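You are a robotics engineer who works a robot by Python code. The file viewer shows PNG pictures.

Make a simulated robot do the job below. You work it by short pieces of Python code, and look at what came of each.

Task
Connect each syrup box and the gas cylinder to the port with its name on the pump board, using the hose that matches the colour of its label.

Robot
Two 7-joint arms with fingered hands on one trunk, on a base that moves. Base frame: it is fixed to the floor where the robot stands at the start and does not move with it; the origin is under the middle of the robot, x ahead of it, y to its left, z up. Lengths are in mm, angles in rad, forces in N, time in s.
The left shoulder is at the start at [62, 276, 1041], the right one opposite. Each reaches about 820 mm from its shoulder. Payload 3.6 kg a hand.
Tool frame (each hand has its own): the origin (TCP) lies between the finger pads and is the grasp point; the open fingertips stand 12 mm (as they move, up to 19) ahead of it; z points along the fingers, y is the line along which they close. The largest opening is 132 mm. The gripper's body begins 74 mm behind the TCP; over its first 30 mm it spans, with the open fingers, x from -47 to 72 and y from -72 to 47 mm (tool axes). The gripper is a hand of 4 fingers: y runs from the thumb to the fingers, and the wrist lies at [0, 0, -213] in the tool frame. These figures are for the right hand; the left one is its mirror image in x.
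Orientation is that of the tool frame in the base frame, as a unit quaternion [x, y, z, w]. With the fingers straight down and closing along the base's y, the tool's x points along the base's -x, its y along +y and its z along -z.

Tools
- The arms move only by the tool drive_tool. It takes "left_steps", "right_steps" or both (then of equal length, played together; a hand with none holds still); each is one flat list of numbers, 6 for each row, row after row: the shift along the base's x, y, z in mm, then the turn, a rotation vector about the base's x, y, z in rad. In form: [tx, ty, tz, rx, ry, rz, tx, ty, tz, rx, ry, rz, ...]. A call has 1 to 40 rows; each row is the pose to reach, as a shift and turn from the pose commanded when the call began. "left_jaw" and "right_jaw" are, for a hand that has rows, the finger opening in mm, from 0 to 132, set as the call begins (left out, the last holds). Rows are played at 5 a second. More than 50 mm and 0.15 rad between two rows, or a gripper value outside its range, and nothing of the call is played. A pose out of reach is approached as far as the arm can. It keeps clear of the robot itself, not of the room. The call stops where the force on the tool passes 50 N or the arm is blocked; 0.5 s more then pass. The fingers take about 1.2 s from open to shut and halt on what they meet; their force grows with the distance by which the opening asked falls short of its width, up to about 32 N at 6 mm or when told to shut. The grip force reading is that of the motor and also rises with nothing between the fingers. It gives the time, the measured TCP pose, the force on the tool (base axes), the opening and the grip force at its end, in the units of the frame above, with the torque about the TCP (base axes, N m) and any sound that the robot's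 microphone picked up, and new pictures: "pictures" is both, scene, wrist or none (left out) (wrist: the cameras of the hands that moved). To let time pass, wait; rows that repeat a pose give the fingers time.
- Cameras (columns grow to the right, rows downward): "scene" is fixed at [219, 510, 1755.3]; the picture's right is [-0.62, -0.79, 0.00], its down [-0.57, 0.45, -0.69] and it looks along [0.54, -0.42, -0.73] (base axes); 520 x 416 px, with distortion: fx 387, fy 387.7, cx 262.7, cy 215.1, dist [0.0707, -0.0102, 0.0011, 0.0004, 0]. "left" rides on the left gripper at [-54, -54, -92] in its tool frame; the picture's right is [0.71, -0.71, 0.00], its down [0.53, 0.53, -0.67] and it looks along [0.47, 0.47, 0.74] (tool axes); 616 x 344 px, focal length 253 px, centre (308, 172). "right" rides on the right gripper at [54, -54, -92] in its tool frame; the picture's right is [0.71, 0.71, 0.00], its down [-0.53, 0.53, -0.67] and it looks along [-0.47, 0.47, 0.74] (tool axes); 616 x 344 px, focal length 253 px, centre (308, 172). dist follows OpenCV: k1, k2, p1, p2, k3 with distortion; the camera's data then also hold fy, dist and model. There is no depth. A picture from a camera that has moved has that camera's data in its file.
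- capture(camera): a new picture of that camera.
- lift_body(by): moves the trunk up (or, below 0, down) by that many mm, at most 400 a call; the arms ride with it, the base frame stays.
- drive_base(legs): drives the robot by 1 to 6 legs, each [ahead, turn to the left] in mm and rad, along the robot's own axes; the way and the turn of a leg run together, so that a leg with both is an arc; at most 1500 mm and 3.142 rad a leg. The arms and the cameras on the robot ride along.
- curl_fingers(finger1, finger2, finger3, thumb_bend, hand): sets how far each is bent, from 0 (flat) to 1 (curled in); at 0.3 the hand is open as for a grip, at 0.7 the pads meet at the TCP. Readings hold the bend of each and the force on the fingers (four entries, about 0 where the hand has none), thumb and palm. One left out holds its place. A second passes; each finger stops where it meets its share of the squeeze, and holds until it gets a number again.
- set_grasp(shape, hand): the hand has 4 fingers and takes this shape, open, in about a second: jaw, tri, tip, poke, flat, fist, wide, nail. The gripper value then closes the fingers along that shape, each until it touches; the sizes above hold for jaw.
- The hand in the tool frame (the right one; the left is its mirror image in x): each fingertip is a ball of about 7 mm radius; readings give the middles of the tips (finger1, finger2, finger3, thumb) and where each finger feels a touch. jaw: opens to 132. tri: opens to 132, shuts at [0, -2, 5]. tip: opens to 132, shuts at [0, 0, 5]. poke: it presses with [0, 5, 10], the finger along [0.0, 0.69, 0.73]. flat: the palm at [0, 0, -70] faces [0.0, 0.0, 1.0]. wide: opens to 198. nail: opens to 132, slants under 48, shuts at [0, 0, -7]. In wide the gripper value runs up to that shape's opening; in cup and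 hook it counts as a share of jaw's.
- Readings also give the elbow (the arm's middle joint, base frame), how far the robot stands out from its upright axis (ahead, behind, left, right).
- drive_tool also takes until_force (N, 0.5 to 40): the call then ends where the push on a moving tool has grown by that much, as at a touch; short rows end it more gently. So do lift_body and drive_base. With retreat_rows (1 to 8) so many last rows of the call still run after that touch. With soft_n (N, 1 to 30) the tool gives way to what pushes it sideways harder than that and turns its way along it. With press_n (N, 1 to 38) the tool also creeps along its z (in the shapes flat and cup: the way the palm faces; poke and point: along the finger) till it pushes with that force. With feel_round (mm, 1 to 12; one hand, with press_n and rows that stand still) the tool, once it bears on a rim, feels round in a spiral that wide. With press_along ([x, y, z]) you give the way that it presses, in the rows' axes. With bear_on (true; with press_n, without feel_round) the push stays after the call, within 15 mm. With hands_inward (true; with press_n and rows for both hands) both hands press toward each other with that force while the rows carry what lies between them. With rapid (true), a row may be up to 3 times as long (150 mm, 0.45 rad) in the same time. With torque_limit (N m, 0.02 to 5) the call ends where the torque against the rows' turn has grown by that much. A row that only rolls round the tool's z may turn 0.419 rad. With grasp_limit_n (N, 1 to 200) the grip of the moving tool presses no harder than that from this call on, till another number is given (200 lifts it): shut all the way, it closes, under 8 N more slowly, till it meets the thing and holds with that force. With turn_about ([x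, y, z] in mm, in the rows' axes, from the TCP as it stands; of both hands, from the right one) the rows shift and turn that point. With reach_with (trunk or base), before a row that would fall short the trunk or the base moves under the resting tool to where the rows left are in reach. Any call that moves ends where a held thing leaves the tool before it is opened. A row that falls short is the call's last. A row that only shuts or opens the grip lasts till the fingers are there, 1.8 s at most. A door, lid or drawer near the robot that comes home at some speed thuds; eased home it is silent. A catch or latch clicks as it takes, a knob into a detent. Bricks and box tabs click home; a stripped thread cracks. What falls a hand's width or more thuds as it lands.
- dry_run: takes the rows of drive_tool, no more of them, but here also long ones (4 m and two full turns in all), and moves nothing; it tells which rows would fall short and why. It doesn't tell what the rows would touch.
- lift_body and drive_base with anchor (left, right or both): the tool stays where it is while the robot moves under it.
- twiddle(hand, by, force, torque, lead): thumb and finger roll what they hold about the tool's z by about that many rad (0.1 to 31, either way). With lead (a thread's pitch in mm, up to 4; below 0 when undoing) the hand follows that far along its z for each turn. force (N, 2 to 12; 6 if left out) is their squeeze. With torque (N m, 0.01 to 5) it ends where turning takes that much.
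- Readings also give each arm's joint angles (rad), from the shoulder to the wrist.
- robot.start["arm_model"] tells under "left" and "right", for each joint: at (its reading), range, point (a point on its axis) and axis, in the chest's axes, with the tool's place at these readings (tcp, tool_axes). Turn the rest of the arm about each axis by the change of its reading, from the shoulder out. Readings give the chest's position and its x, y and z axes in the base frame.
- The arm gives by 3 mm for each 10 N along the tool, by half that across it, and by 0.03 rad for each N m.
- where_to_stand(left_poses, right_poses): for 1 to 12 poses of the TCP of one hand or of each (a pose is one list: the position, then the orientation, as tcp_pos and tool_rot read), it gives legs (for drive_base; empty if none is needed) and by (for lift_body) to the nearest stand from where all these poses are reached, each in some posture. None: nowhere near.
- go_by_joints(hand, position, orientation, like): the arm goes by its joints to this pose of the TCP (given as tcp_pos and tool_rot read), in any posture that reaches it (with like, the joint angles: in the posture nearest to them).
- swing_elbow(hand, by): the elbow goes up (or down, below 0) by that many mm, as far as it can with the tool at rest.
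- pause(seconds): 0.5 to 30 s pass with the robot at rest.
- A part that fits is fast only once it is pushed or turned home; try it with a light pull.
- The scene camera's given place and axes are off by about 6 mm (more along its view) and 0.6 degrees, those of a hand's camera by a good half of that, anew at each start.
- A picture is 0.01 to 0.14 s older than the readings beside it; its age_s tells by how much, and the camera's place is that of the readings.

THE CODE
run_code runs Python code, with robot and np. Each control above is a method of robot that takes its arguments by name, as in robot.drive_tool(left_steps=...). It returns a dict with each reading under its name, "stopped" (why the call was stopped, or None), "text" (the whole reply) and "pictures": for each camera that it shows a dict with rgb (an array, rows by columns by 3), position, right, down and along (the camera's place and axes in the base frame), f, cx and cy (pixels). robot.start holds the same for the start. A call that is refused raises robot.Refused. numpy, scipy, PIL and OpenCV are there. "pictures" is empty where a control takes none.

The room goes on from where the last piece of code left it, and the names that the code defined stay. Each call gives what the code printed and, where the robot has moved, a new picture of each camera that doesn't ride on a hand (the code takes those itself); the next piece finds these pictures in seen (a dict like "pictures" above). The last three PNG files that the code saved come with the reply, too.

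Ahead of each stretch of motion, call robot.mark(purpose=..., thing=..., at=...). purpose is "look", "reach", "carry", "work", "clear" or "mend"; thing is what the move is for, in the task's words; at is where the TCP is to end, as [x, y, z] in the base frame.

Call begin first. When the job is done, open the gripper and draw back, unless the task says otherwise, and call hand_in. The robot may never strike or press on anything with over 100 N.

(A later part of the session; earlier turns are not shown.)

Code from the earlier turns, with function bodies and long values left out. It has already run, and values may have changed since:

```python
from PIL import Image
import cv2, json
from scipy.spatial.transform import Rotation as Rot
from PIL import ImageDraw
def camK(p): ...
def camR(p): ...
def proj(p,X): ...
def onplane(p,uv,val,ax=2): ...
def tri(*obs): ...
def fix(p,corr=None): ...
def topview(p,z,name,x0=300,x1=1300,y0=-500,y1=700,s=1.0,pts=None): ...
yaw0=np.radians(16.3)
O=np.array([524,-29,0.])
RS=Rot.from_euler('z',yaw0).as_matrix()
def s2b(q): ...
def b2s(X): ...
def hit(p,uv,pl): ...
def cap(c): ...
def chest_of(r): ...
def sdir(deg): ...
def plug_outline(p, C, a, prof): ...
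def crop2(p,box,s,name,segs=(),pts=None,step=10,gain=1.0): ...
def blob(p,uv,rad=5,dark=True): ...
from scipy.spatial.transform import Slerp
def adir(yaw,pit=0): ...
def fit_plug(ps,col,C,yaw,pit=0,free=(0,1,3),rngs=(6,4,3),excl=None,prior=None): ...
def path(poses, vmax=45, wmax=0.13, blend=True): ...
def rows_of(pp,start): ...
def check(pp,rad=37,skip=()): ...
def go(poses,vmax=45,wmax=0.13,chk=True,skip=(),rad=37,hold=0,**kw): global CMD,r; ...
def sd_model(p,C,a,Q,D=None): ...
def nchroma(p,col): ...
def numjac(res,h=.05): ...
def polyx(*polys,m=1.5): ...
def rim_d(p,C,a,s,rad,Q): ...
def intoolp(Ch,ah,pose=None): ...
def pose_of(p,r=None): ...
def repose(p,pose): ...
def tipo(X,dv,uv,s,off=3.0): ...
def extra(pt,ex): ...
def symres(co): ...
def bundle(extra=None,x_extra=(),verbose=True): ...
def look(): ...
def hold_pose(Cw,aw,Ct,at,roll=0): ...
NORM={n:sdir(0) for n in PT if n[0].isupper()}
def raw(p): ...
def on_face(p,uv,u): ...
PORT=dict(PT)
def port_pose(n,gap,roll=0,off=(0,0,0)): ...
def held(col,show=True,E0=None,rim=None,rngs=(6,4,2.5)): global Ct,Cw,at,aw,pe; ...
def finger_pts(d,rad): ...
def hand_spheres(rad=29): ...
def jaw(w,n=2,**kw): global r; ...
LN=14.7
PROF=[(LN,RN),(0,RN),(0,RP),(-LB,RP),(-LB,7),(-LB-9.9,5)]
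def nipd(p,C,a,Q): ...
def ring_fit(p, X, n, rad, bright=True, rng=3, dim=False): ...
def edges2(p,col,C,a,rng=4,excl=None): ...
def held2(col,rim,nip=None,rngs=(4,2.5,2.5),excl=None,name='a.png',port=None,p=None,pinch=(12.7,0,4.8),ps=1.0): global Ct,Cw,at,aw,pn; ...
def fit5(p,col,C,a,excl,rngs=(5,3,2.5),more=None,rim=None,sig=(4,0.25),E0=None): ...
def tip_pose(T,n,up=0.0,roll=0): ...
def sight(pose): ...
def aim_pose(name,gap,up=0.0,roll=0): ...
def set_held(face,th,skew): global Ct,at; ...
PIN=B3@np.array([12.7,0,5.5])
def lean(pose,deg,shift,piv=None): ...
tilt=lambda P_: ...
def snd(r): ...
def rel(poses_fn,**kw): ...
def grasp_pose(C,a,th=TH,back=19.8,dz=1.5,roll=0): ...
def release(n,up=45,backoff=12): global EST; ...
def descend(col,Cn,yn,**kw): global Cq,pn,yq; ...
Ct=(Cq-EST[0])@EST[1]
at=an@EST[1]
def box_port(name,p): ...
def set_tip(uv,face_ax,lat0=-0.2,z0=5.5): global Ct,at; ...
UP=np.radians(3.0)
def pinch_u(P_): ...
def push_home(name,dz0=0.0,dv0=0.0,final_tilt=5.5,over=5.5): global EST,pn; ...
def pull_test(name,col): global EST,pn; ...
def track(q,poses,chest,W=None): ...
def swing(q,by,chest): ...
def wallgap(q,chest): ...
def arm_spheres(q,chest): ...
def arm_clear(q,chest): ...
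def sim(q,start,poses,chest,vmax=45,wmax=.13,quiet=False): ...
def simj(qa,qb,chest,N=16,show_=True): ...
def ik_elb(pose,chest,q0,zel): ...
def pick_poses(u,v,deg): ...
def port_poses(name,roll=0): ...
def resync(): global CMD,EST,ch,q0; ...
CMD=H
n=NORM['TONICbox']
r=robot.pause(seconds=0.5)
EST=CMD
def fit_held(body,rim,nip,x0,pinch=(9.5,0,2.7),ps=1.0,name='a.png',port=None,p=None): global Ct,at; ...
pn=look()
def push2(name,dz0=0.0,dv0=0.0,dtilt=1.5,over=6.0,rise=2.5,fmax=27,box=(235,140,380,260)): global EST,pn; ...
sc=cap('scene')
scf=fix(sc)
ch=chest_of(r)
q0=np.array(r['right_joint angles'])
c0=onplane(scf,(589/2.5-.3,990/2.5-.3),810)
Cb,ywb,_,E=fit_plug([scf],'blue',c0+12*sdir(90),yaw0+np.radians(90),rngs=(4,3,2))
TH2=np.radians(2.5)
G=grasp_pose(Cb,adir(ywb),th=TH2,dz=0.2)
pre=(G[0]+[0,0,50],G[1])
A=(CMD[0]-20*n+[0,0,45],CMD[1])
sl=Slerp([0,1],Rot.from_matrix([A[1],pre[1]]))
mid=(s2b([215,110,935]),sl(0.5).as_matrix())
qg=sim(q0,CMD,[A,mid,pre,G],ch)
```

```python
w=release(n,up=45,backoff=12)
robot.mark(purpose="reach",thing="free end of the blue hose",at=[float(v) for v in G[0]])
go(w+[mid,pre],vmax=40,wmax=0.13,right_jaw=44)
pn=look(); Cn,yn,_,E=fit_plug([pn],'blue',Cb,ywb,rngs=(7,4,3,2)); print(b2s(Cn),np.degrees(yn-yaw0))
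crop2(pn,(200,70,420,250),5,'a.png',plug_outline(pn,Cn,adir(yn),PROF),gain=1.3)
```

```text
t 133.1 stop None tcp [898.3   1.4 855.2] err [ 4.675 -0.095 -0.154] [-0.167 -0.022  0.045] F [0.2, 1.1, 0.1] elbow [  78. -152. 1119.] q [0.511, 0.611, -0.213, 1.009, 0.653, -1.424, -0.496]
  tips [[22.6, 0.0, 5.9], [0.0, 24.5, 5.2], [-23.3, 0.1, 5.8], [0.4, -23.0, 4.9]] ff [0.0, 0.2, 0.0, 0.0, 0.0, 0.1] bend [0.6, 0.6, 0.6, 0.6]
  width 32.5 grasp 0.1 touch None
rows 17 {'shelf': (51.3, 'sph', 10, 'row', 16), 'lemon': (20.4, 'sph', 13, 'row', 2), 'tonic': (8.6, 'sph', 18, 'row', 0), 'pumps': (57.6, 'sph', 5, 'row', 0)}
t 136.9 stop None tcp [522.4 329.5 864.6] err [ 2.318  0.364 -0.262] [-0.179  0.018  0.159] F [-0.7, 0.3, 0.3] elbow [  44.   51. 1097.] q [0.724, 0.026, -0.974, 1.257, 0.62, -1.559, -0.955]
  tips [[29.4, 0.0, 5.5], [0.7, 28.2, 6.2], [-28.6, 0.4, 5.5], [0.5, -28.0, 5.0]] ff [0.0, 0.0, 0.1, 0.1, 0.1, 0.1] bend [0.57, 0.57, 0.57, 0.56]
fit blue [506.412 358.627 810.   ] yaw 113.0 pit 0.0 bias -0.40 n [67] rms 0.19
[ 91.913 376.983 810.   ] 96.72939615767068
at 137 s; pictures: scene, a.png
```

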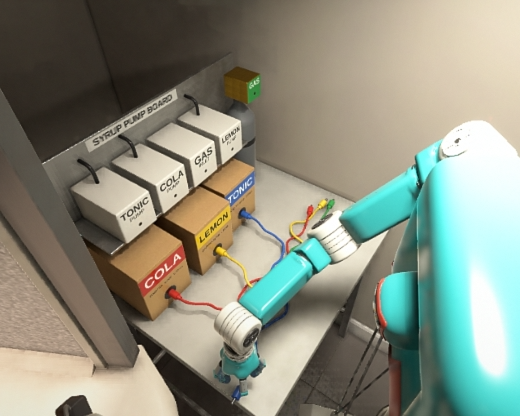

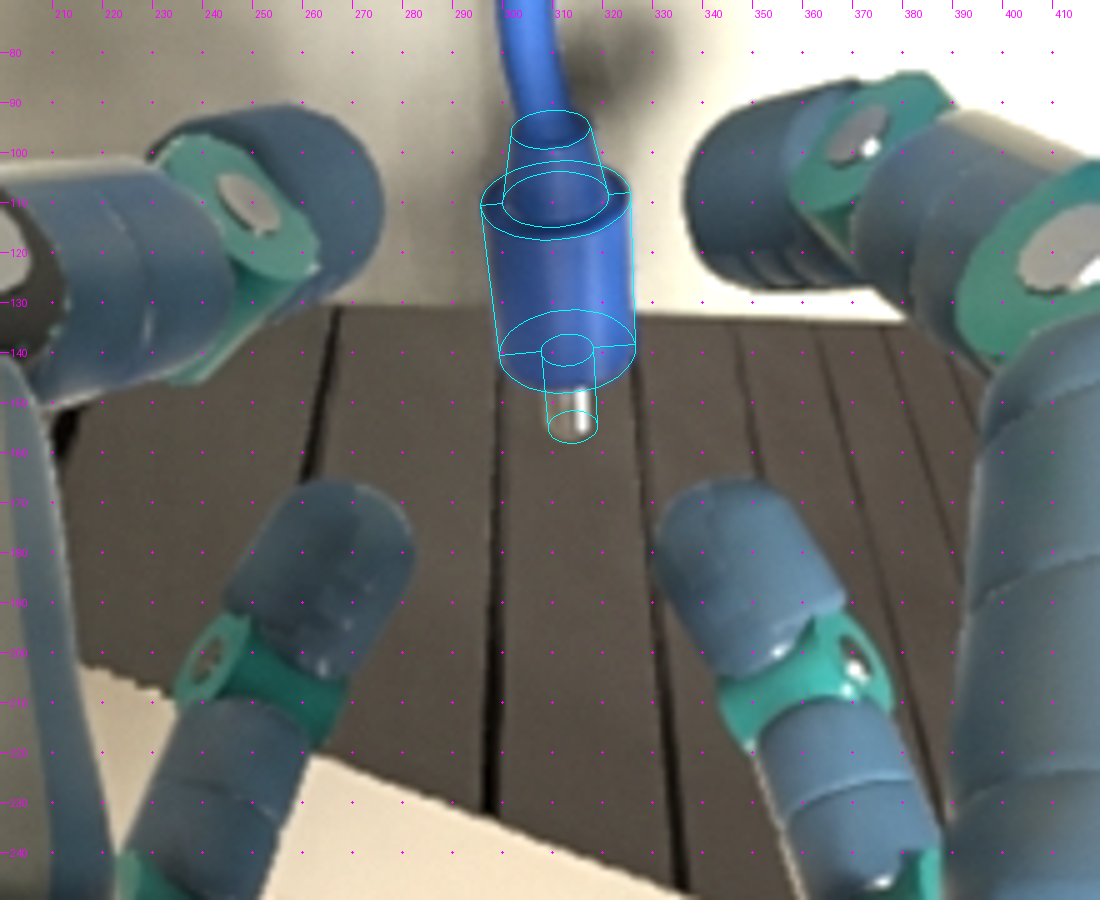

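```python
robot.mark(purpose="reach",thing="free end of the blue hose",at=[float(v) for v in grasp_pose(Cn,adir(yn),th=TH2,dz=0.3)[0]])
descend('blue',Cn,yn,th=TH2,dz=0.3); print(r.get('right_touch'))
```

```text
t 139.3 stop None tcp [520.4 322.2 815. ] err [-0.416 -2.542  0.038] [ 0.012 -0.1   -0.302] F [0.0, 0.4, 0.8] elbow [  36.   54. 1093.] q [0.693, 0.003, -1.028, 1.112, 0.604, -1.408, -1.061]
  tips [[29.4, 0.0, 5.5], [0.7, 28.2, 6.2], [-28.6, 0.4, 5.5], [0.5, -28.0, 5.0]] ff [0.1, 0.0, 0.0, 0.0, 0.0, 0.0] bend [0.57, 0.57, 0.57, 0.56]
fit blue [507.333 358.501 810.   ] yaw 113.2 pit 0.0 bias -0.31 n [64] rms 0.19
face in tool [36.42   0.974  6.56 ] yaw err 0.1 meas-EST [-0.514 -2.252  0.24 ]
None
at 139 s; pictures: scene, a.png
```

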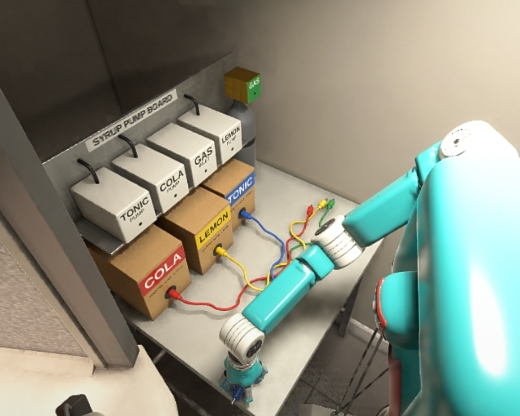

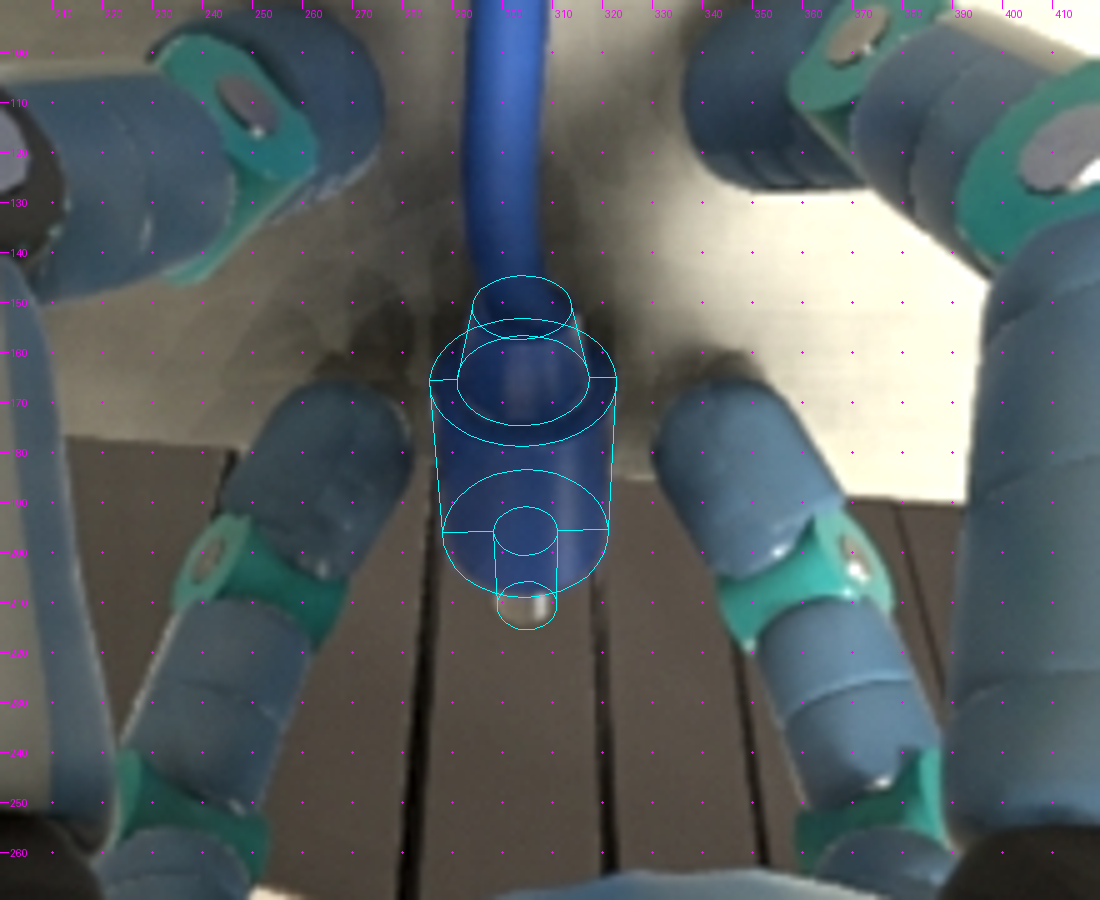

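```python
jaw(0,3,grasp_limit_n=24)
pn=look(); set_held([36.3,-0.5,4.2],-2,-1); Cw,aw=EST[0]+EST[1]@Ct,EST[1]@at
crop2(pn,(275,150,340,230),12,'a.png',plug_outline(pn,Cw,aw,PROF),gain=1.9,step=5)
```

```text
t 141.6 stop None tcp [520.8 322.5 814.5] err [-0.016 -2.242 -0.462] [-0.052 -0.008 -0.204] F [0.8, -0.8, 0.0] elbow [  34.   53. 1089.] q [0.693, 0.002, -1.026, 1.107, 0.606, -1.408, -1.063]
  tips [[8.0, 0.2, 5.1], [0.2, 18.8, 4.3], [-19.6, 0.5, 4.0], [0.1, -11.8, 6.1]] ff [0.1, 27.4, 26.3, 0.0, 0.0, 0.1] bend [0.69, 0.64, 0.63, 0.68]
  width 13.0 grasp 24.0 touch [None, [-2.1, 14.4, 3.8], [-16.8, 1.4, 4.1], None]
at 142 s; pictures: scene, a.png
```

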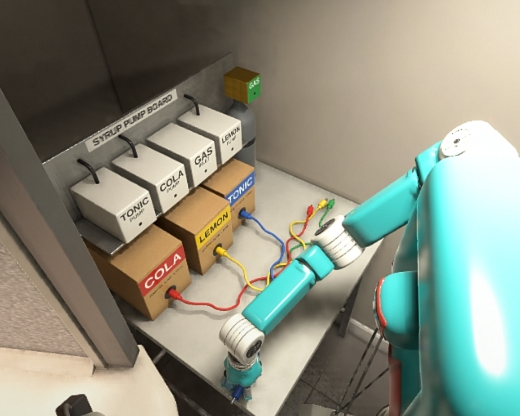

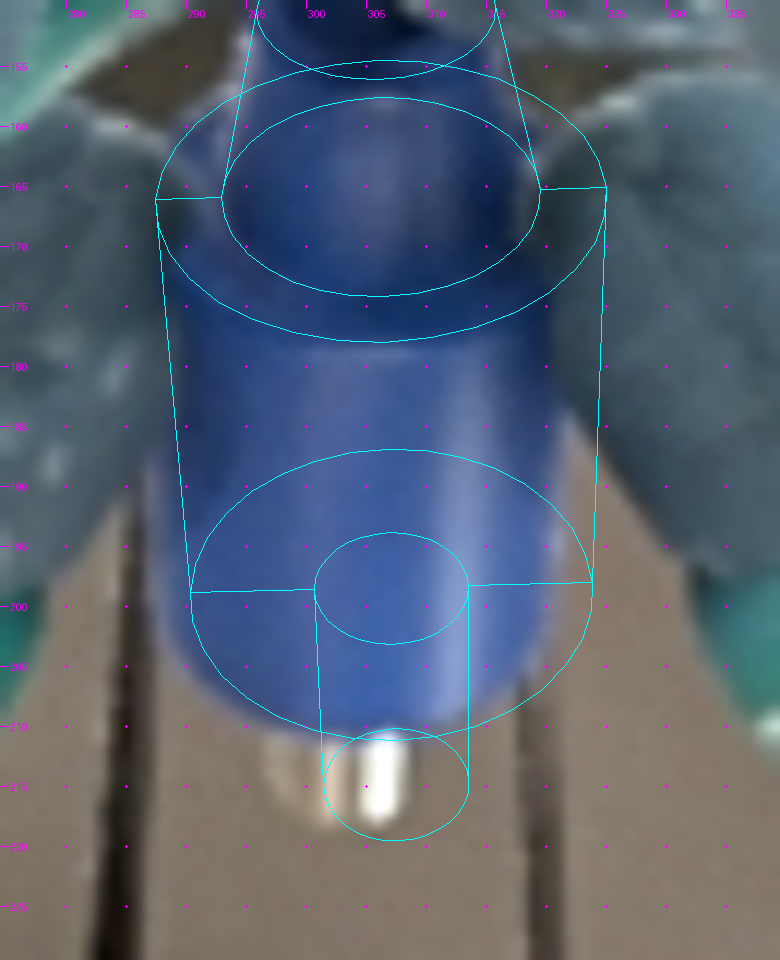

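```python
set_held([36.4,1.3,4.3],-1,3)
n=NORM['TONICpump']; RL=np.radians(25); print(n@RS)
ch=chest_of(r); q0=np.array(r['right_joint angles'])
p0=tip_pose(PORT['TONICpump'],n,UP,RL); upv=-p0[1][:,2]; upv=upv-n*(upv@n); upv/=np.linalg.norm(upv)
TP=(p0[0]-30*n+8*upv,p0[1]); TE=(p0[0]+24*n,p0[1])
sl=Slerp([0,1],Rot.from_matrix([EST[1],TP[1]]))
W=[(EST[0]+[0,0,45]-8*RS[:,1],EST[1]),(s2b([170,290,975]),sl(0.4).as_matrix()),(s2b([300,252,1060]),sl(0.9).as_matrix()),TP]
print(b2s(TP[0])); sim(q0,EST,W+[TE],ch); check(path([EST]+W),25)
print(robot.dry_run(right_steps=rows_of(W+[TE],EST))['text'][:600])
robot.mark(purpose="carry",thing="blue hose plug to the TONIC pump",at=[float(v) for v in TP[0]])
go(W,vmax=36,wmax=0.12,rad=25); print(r['right_grasp_force'],r.get('right_touch'))
pn=look(); Cw,aw=EST[0]+EST[1]@Ct,EST[1]@at
crop2(pn,(265,155,350,265),9,'a.png',plug_outline(pn,Cw,aw,PROF),gain=1.3,pts=[proj(pn,PORT['TONICpump'])],step=5)
Image.fromarray(pn['rgb']).resize((1232,688),Image.BICUBIC).save('b.png')
```

```text
[1. 0. 0.]
[ 377.675  245.669 1069.478]
  rows 18 {} jmargin [1.7  0.44 1.55 0.34 2.09 0.21 1.96] err 0.0 q end [ 1.27  0.26 -0.11  0.37  0.78 -1.4  -0.44] elbow [ 159.   46. 1269.]
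rows 17 {'shelf': (24.7, 'sph', 10, 'row', 0), 'pumps': (37.6, 'sph', 18, 'row', 16)}
every row is in reach
right fingertips at the last pose, as now bent (base frame): [[860.0, 337.0, 1059.0], [876.0, 348.0, 1065.0], [885.0, 326.0, 1054.0], [862.0, 324.0, 1053.0]]
rows 18 {'shelf': (22.0, 'sph', 10, 'row', 0), 'pumps': (37.6, 'sph', 18, 'row', 17)}
t 148.8 stop None tcp [ 819.8  312.9 1070.3] err [2.256 0.104 0.822] [-0.029 -0.036 -0.047] F [-0.8, -0.6, -1.0] elbow [ 134.    6. 1186.] q [0.972, 0.271, -0.12, 1.042, 0.747, -1.66, -0.166]
  tips [[9.7, -0.6, 6.6], [0.0, 11.7, 1.4], [-12.2, 0.3, 2.8], [-0.3, -10.4, 5.9]] ff [0.0, 14.8, 13.1, 0.0, 0.0, 0.1] bend [0.67, 0.68, 0.68, 0.68]
10.6 [None, [-2.9, 11.2, 4.3], [-13.1, 5.0, 3.7], None]
at 149 s; pictures: scene, a.png, b.png
```

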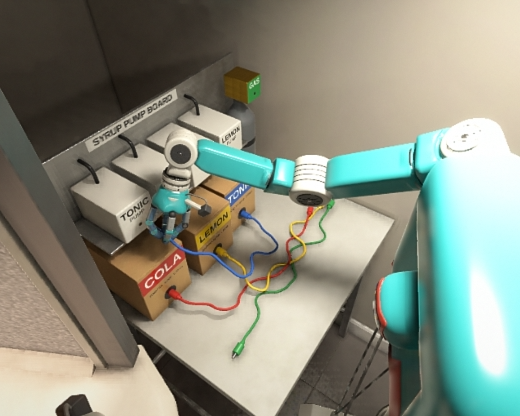

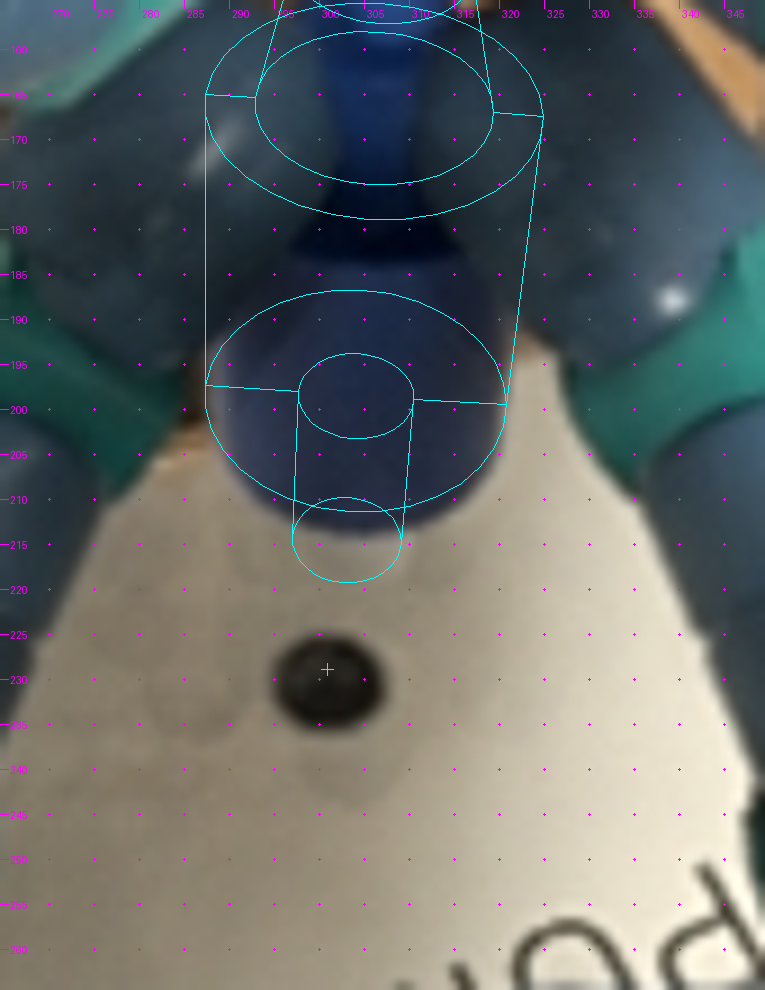

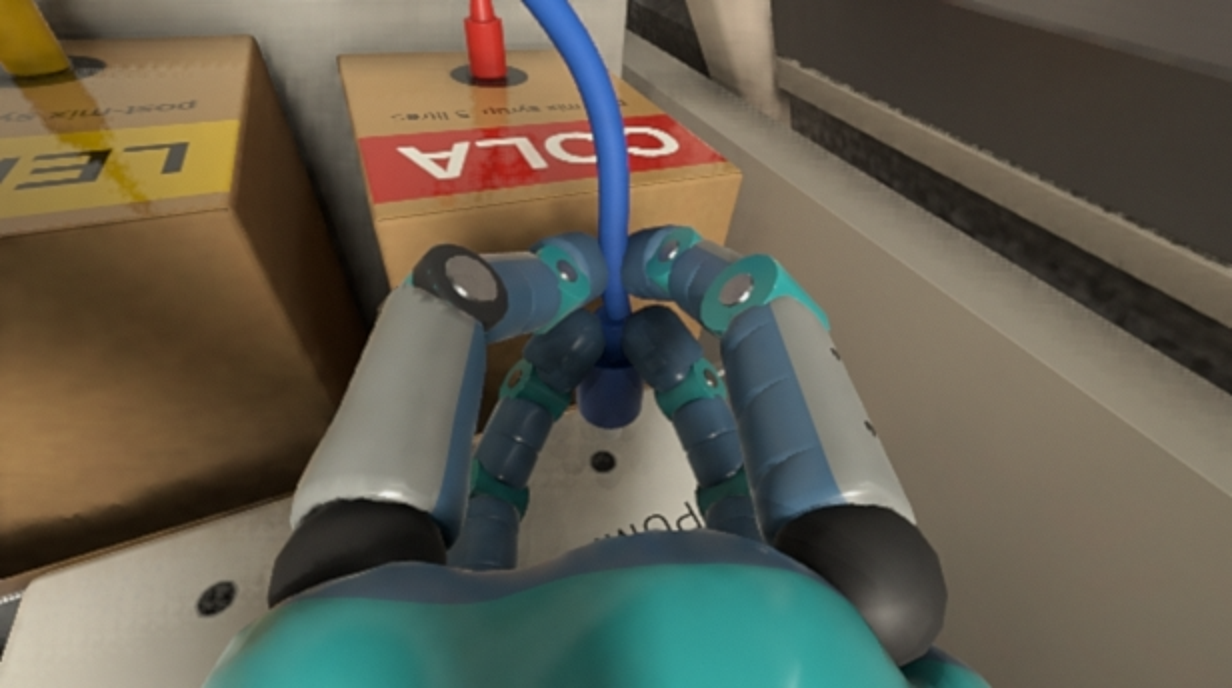

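```python
pns=[look() for _ in range(4)]
def avg(ps):
    q=dict(ps[0]); q['rgb']=np.mean([p['rgb'].astype(float) for p in ps],0); return q
pa=avg(pns); g=pa['rgb']; 
q=dict(pa); q['rgb']=np.clip((g-np.array([100,92,78]))*3.5,0,255); crop2(q,(285,200,325,245),20,'a.png',step=5)
q=dict(pa); q['rgb']=255*(g/255)**0.55; crop2(q,(280,150,335,230),12,'b.png',step=5)
scs=[cap('scene') for _ in range(3)]; scf=fix(avg(scs))
set_held([42,0.6,6],3,2); Cw,aw=EST[0]+EST[1]@Ct,EST[1]@at
crop2(scf,(135,205,200,260),14,'c.png',plug_outline(scf,Cw,aw,PROF),gain=1.3,step=5,pts=[proj(scf,PORT['TONICpump'])])
print(np.abs(pns[0]['rgb'].astype(float)-pns[3]['rgb'])[170:215,290:320].mean())
```

```text
0.8883950617283951
at 149 s; pictures: a.png, b.png, c.png
```

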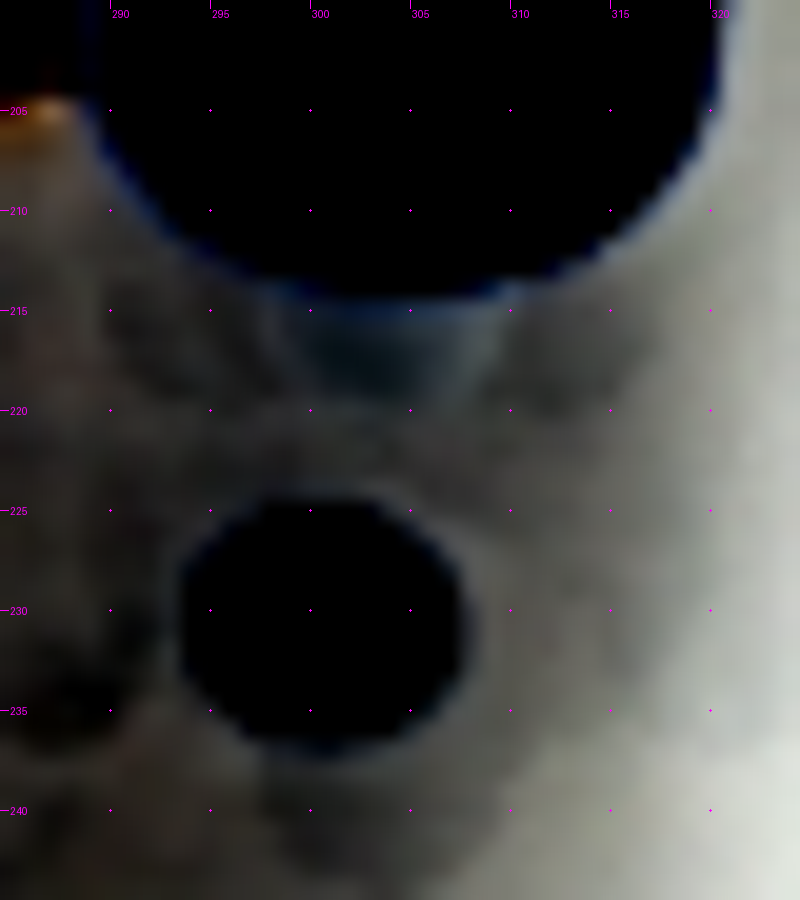

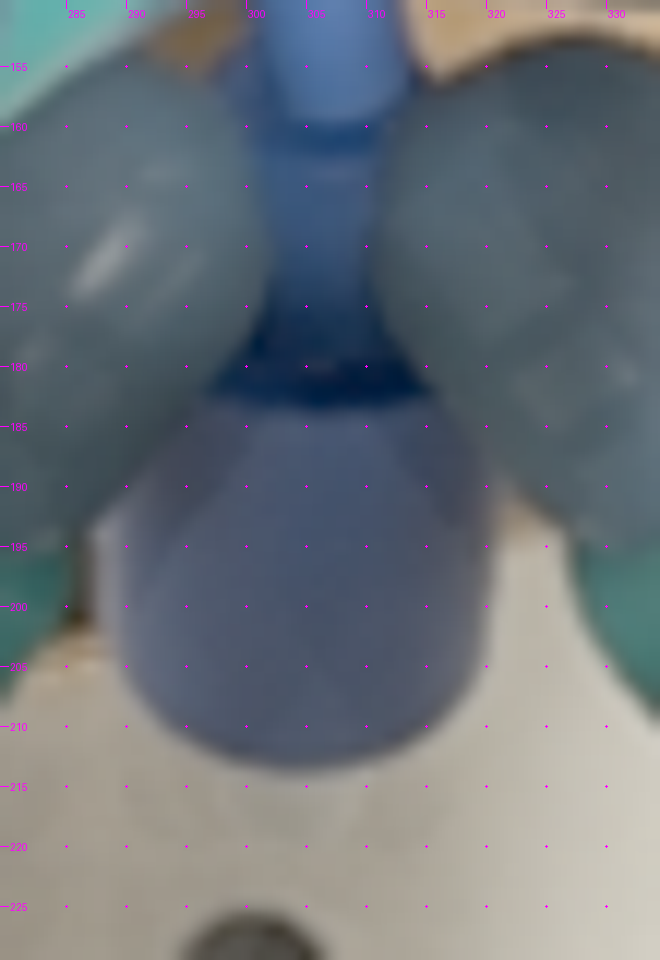

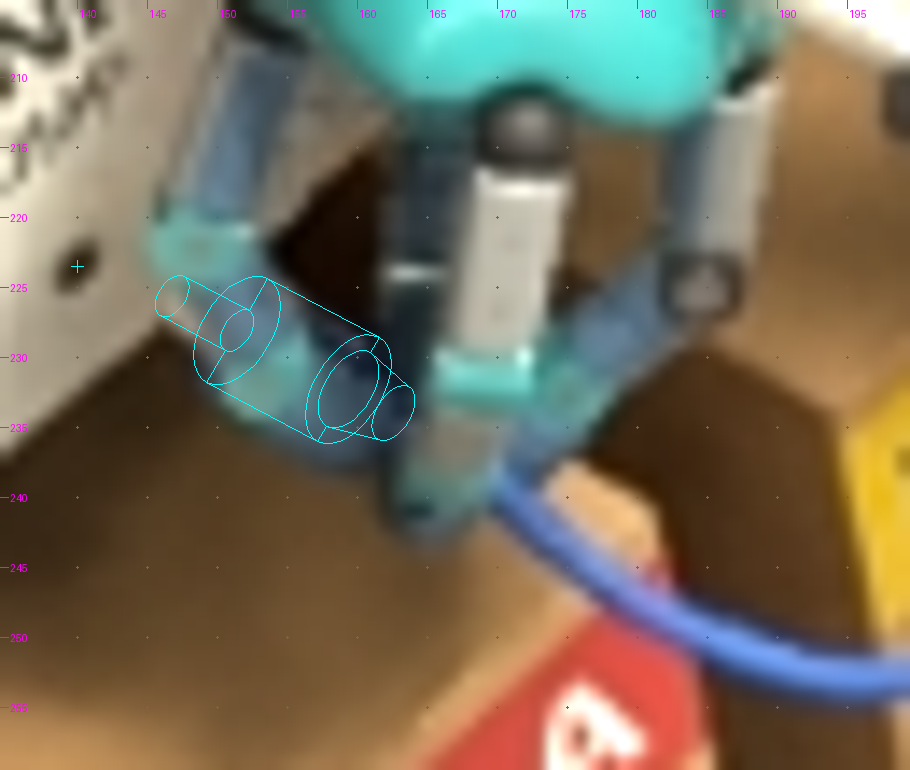

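```python
pn=pa
body=[(304.3,214),(297,212.7),(312,212.7),(292,209.3),(317,209),(289,203),(320,203),(288.8,197),(320.8,196)]
fit_held(body,[(306,183.5),(300,183),(313,182.9)],[(303.5,220),(298,215.5),(309.5,215.5)],[42,1,5,0,0.03,0],pinch=(9.0,0,5.3),port='TONICpump')
def hole(name,p,uv=None,rad=9):
    uv=proj(p,PORT[name]) if uv is None else uv
    uv=blob(p,uv,rad); X=hit(p,uv,(PORT[name],NORM[name])); c,rr,uv2=ring_fit(p,X,NORM[name],4.5,False,1.0)
    print('hole px',uv,uv2,'r %.2f'%rr,b2s(X),b2s(c)); return c,uv2
Xh,uvh=hole('TONICpump',pn); HOBS=[(pn,uvh)]
Xc,uvc=hole('COLApump',pn,rad=12)
uvs=blob(scf,proj(scf,PORT['TONICpump']),3); print(uvs,[b2s(tri((pn,uvh),(scf,uvs))[0]),tri((pn,uvh),(scf,uvs))[1]])
```

```text
face [40.439  1.141  5.758] theta 0.4 skew 2.1 bias -0.44 res [ 0.3  0.5  0.3  0.2 -0.2 -0.4 -0.2 -0.4 -0.2  0.3  0.   0.1 -0.5  0.3  0.2  0.1 -0.2]
dir [0.999 0.024 0.037] tip [ 434.028  249.352 1067.116] tip px [303.749 216.173]
hole px [300.7   230.806] [300.742 230.681] r 4.49 [ 458.864  250.903 1062.142] [ 458.864  250.974 1062.057]
hole px [108.435 299.353] [108.305 299.061] r 4.57 [ 459.006  132.498 1062.454] [ 459.006  132.422 1062.252]
[140.047 223.589] [array([ 458.971,  251.457, 1061.266]), [0.7, 0.7]]
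at 149 s; pictures: a.png
```

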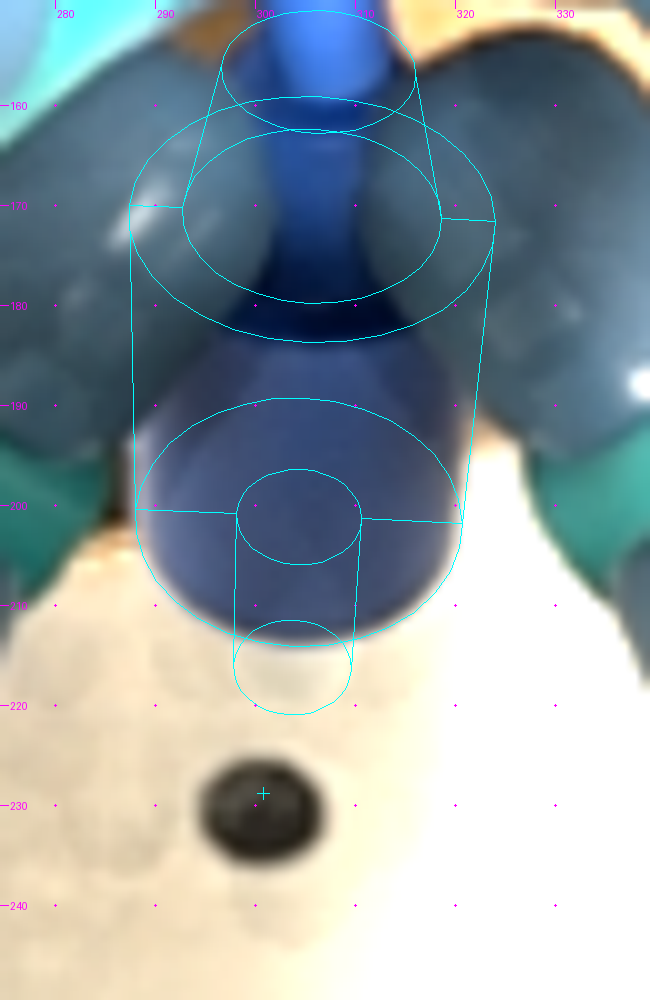

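```python
PORT['TONICpump']=s2b([459.4,251.0,1061.7]); UPb=np.radians(2.0)
robot.mark(purpose="work",thing="push the blue plug into the TONIC pump port",at=[float(v) for v in tip_pose(PORT['TONICpump']+LN*n,n,UPb,RL)[0]])
go([aim_pose('TONICpump',5,UPb,RL)],vmax=8,wmax=0.04,chk=False,until_force=3); print(r['right_grasp_force'],r.get('right_touch'))
def see(name,box=(280,190,330,240),s=18):
    global pn
    pn=avg([look() for _ in range(2)]); print('meas-EST',(pn['meas'][0]-EST[0])@RS)
    Cw,aw=EST[0]+EST[1]@Ct,EST[1]@at; q=dict(pn); q['rgb']=255*(pn['rgb']/255)**0.6
    print('tip',b2s(Cw+LN*aw),'px',proj(pn,Cw+LN*aw),'port px',proj(pn,PORT[name]))
    crop2(q,box,s,'a.png',step=5,pts=[proj(pn,PORT[name]),proj(pn,Cw+LN*aw)])
see('TONICpump')
```

```text
t 150.3 stop None tcp [ 836.8  320.  1067.2] err [-0.995  0.22  -0.598] [-0.269 -0.101  0.165] F [-0.2, 0.1, 0.4] elbow [ 144.   15. 1200.] q [1.037, 0.271, -0.115, 0.901, 0.742, -1.599, -0.204]
  tips [[9.7, -0.6, 6.6], [0.0, 11.7, 1.4], [-12.2, 0.3, 2.8], [-0.3, -10.4, 5.9]] ff [0.0, 15.3, 13.5, 0.0, 0.1, 0.0] bend [0.67, 0.68, 0.68, 0.68]
10.8 [None, [-3.7, 11.1, 5.1], [-13.6, 3.7, 4.1], None]
meas-EST [-1.266  0.113  0.358]
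tip [ 454.265  249.42  1064.823] px [303.749 216.173] port px [303.666 216.44 ]
at 150 s; pictures: scene, a.png
```

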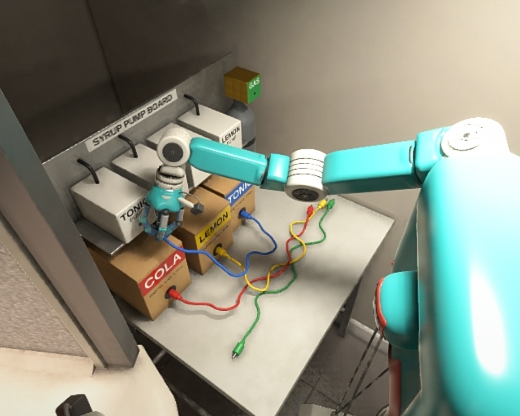

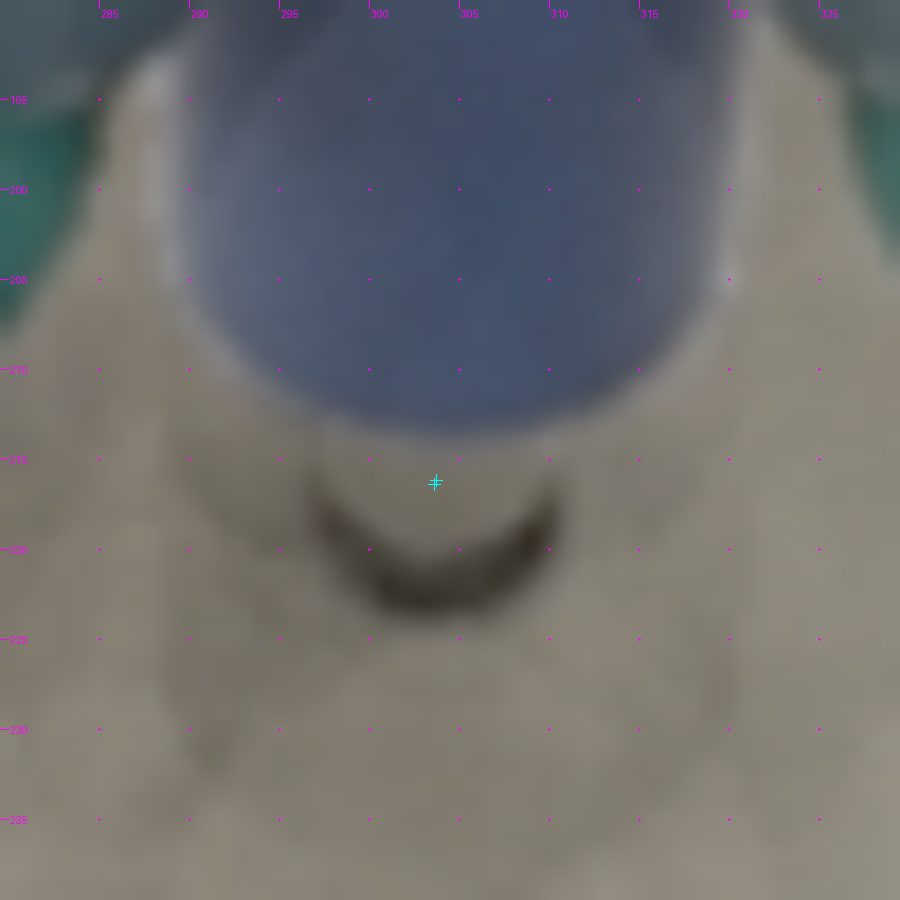

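```python
PORT['TONICpump']=hit(pn,(303.7,217.9),(PORT['TONICpump'],n)); print(b2s(PORT['TONICpump']))
go([aim_pose('TONICpump',3,UPb,RL),aim_pose('TONICpump',-0.3,UPb,RL)],vmax=1.8,wmax=.02,until_force=2.5,chk=False); print(r['right_grasp_force'],r.get('right_touch'))
see('TONICpump')
```

```text
[ 459.4    250.537 1062.786]
t 151.9 stop None tcp [ 842.5  321.6 1065.6] err [-0.013 -0.927  0.12 ] [-0.269 -0.101  0.165] F [-0.3, -0.3, -1.4] elbow [ 147.   18. 1209.] q [1.059, 0.269, -0.115, 0.841, 0.742, -1.574, -0.229]
  tips [[11.5, 0.5, 7.6], [0.0, 11.7, 1.4], [-12.2, 0.3, 2.8], [-0.3, -10.4, 5.9]] ff [0.0, 15.4, 13.3, 0.0, 0.0, 0.0] bend [0.67, 0.68, 0.68, 0.68]
10.8 [None, [-3.3, 10.9, 5.1], [-13.7, 3.7, 4.2], None]
meas-EST [-0.999 -0.022 -0.106]
tip [ 459.658  250.527 1062.613] px [303.749 216.173] port px [303.891 216.134]
at 152 s; pictures: scene, a.png
```

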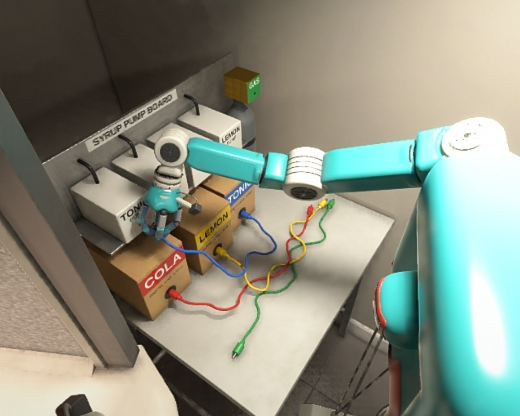

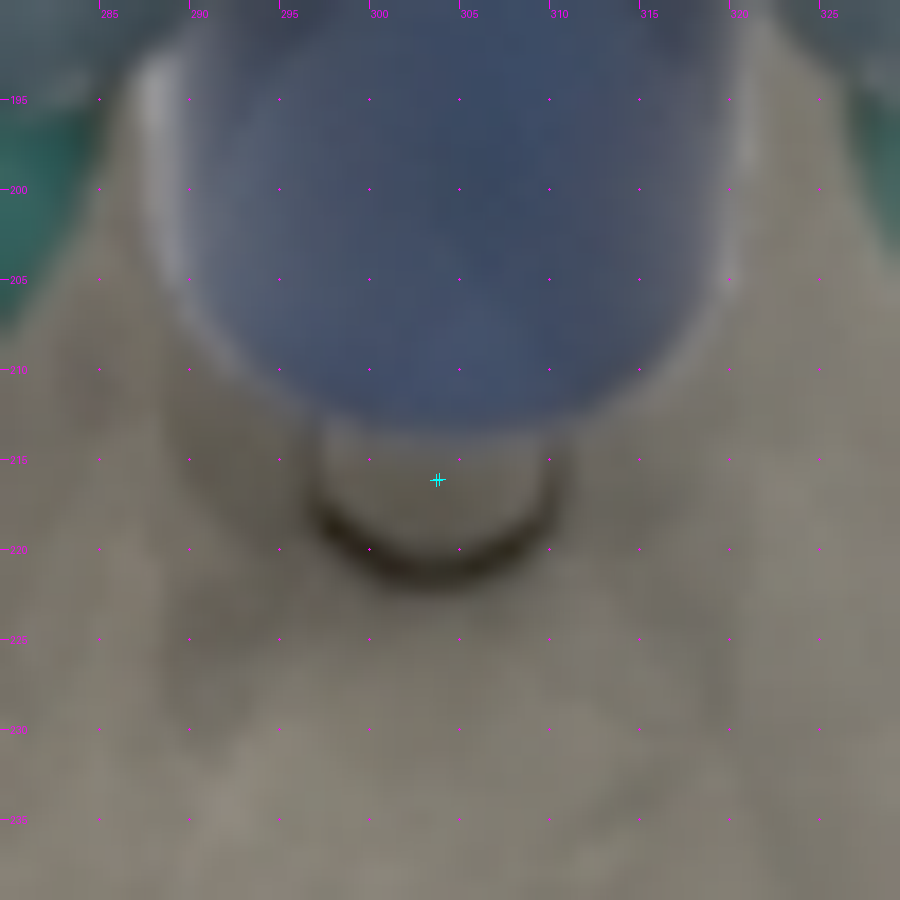

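```python
push2('TONICpump',dz0=0.0,dv0=0.0,dtilt=2.0,over=7.0,rise=1.5)
```

```text
t 153.4 stop None tcp [ 843.9  323.3 1065. ] err [-2.683 -0.279 -0.498] [-0.13  -0.089  0.021] F [-1.8, -1.1, 0.1] elbow [ 150.   21. 1209.] q [1.077, 0.269, -0.115, 0.805, 0.744, -1.56, -0.241]
  tips [[9.8, -0.2, 7.2], [0.0, 11.7, 1.4], [-12.2, 0.3, 2.8], [0.1, -9.9, 5.2]] ff [0.0, 22.7, 21.0, 0.1, 0.1, 0.1] bend [0.67, 0.68, 0.69, 0.68]
F shelf [-2.036 -0.551  0.1  ]
level by 1.3757606463389038 -0.05725779000083442
t 155.9 stop None tcp [ 855.6  326.8 1066.8] err [-7.296 -1.68  -1.159] [-0.277  0.809  0.18 ] F [-13.3, -4.9, -1.4] elbow [ 151.   25. 1225.] q [1.115, 0.271, -0.112, 0.719, 0.742, -1.511, -0.272]
  tips [[9.8, -0.2, 7.2], [0.0, 11.7, 1.4], [-11.0, 0.1, 2.2], [0.1, -9.9, 5.2]] ff [0.0, 38.2, 35.2, 0.0, 0.0, 0.0] bend [0.67, 0.69, 0.69, 0.68]
   heard snap
['heard: snap']
F shelf [-14.141  -0.97   -1.4  ] [None, [-3.4, 10.3, 5.0], [-11.2, 3.3, 5.9], None]
tilt 3.296974356924603 face gap 1.1410045684885641 meas-CMD [-8.059 -0.198 -1.35 ]
at 156 s; pictures: scene, b.png
```

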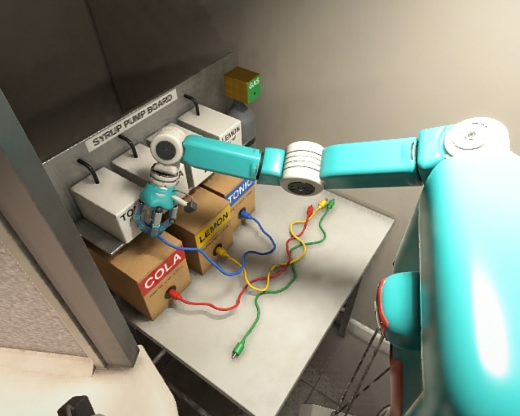

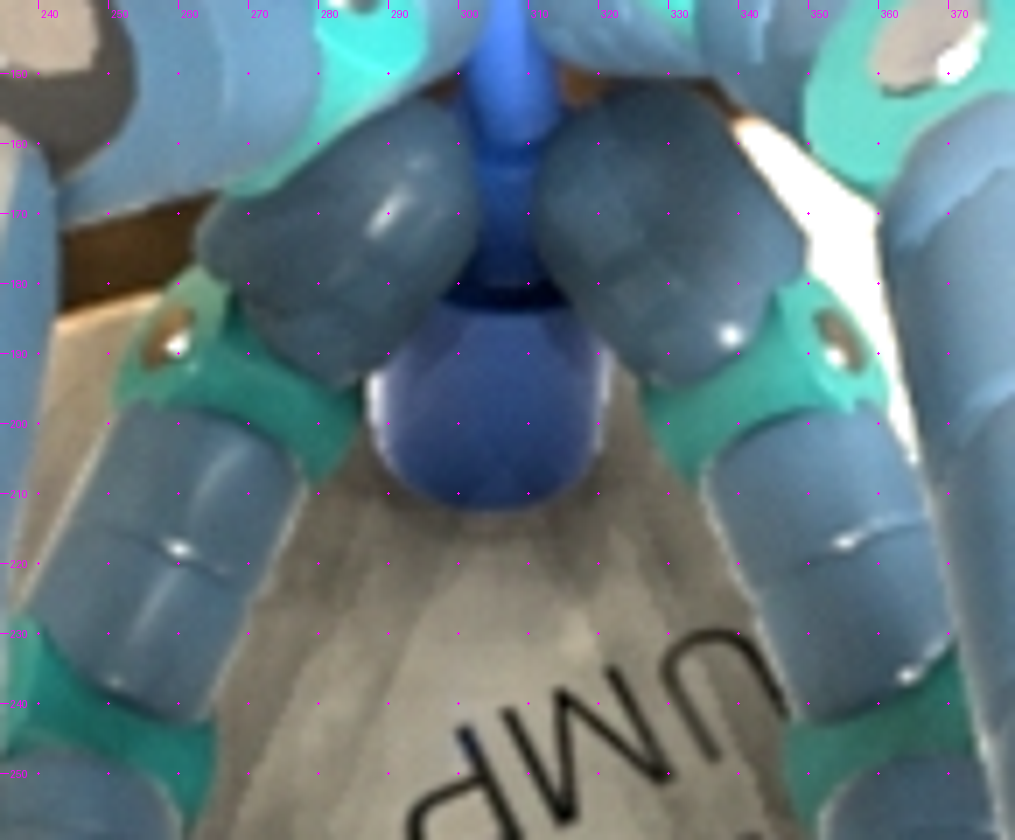

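```python
pull_test('TONICpump','blue'); print(r.get('right_touch'))
scf=fix(avg([cap('scene') for _ in range(3)])); topview(scf,810,'a.png',550,1000,-400,100,2.0)
Image.fromarray(scf['rgb'].astype(np.uint8)).resize((1300,1040),Image.BICUBIC).save('c.png')
```

```text
t 157.6 stop None tcp [ 854.1  326.  1066.4] err [ 3.066  0.989 -0.479] [ 0.101 -0.049 -0.163] F [7.2, 3.4, -1.8] elbow [ 147.   18. 1211.] q [1.072, 0.274, -0.113, 0.819, 0.73, -1.534, -0.234]
  tips [[9.8, -0.2, 7.2], [0.0, 11.7, 1.4], [-11.0, 0.1, 2.2], [0.1, -9.9, 5.2]] ff [0.0, 24.9, 21.9, 0.0, 0.0, 0.0] bend [0.67, 0.69, 0.69, 0.68]
[]
pull F shelf [ 9.575  1.211 -2.81 ] face gap 2.2768187948068923
[None, [-3.1, 9.4, 5.8], [-10.4, 3.6, 7.0], None]
Traceback (most recent call last):
  File "code110", line 2, in <module>
    scf=fix(avg([cap('scene') for _ in range(3)])); topview(scf,810,'a.png',550,1000,-400,100,2.0)
                                                    ~~~~~~~^^^^^^^^^^^^^^^^^^^^^^^^^^^^^^^^^^^^^^^
  File "code7", line 21, in topview
    im=Image.fromarray(im);dr=ImageDraw.Draw(im); g=100 if s<2 else (20 if s<5 else 10)
TypeError: Cannot handle this data type: (1, 1, 3), <f8
at 158 s; pictures: scene, b.png
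```

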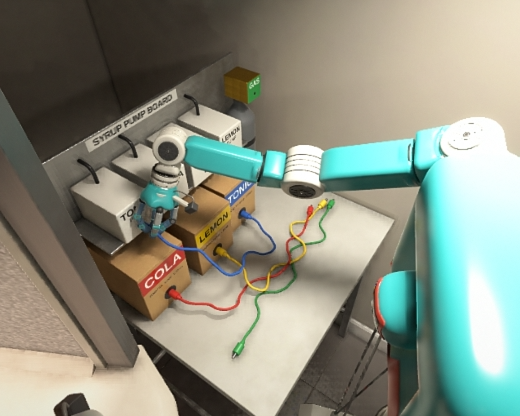

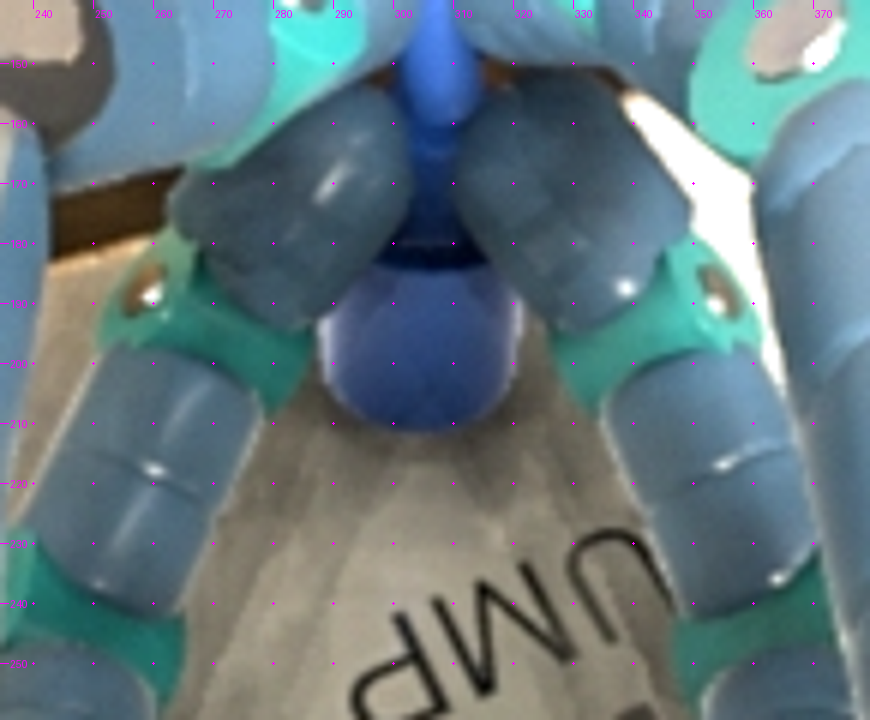

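```python
def avg(ps):
    q=dict(ps[0]); q['rgb']=np.round(np.mean([p['rgb'].astype(float) for p in ps],0)).astype(np.uint8); return q
scf=fix(avg([cap('scene') for _ in range(3)]))
def shelfview(p,z,name,u0,u1,v0,v1,s=3.0,pts=None,gain=1.0):
    us=np.arange(u1,u0,-1/s);vs=np.arange(v1,v0,-1/s); V,U=np.meshgrid(vs,us)
    Wp=O+np.c_[U.ravel(),V.ravel(),np.full(U.size,z)]@RS.T
    K,d=camK(p);Xc=(Wp-p['position'])@camR(p);nn=Xc[:,:2]/Xc[:,2:];r2=(nn**2).sum(1,keepdims=True)
    nd=nn*(1+d[0]*r2+d[1]*r2**2)+np.c_[2*d[2]*nn[:,0]*nn[:,1]+d[3]*(r2[:,0]+2*nn[:,0]**2),d[2]*(r2[:,0]+2*nn[:,1]**2)+2*d[3]*nn[:,0]*nn[:,1]]
    uv=nd*[K[0,0],K[1,1]]+K[:2,2]; uv[(Xc[:,2]<=0)|(r2[:,0]>3)]=-10
    im=cv2.remap(np.clip(p['rgb']*gain,0,255).astype(np.uint8),uv[:,0].reshape(U.shape).astype(np.float32),uv[:,1].reshape(U.shape).astype(np.float32),cv2.INTER_CUBIC)
    im=Image.fromarray(im);dr=ImageDraw.Draw(im); g=50 if s<2.5 else (20 if s<6 else 10)
    for x in range(int(np.ceil(u0/g)*g),int(u1),g):
        dr.text((2,(u1-x)*s),str(x),fill=(255,0,255))
        for y in range(int(np.ceil(v0/g)*g),int(v1),g):
            a,b=(v1-y)*s,(u1-x)*s;dr.ellipse([a-1.5,b-1.5,a+1.5,b+1.5],fill=(255,0,255))
    for y in range(int(np.ceil(v0/g)*g),int(v1),g): dr.text(((v1-y)*s,2),str(y),fill=(255,0,255))
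    if pts is not None:
        for q in np.atleast_2d(pts):
            a,b=(v1-q[1])*s,(u1-q[0])*s; rr=(q[2] if len(q)>2 else 2)*s; dr.ellipse([a-rr,b-rr,a+rr,b+rr],outline=(0,255,255))
    im.save(name)
shelfview(scf,808,'a.png',0,420,-400,400,1.6)
shelfview(scf,810,'b.png',150,320,-380,-140,5)
Image.fromarray(scf['rgb']).crop((130,130,400,400)).resize((1080,1080),Image.BICUBIC).save('c.png')
```

```text
at 158 s; pictures: a.png, b.png, c.png
```

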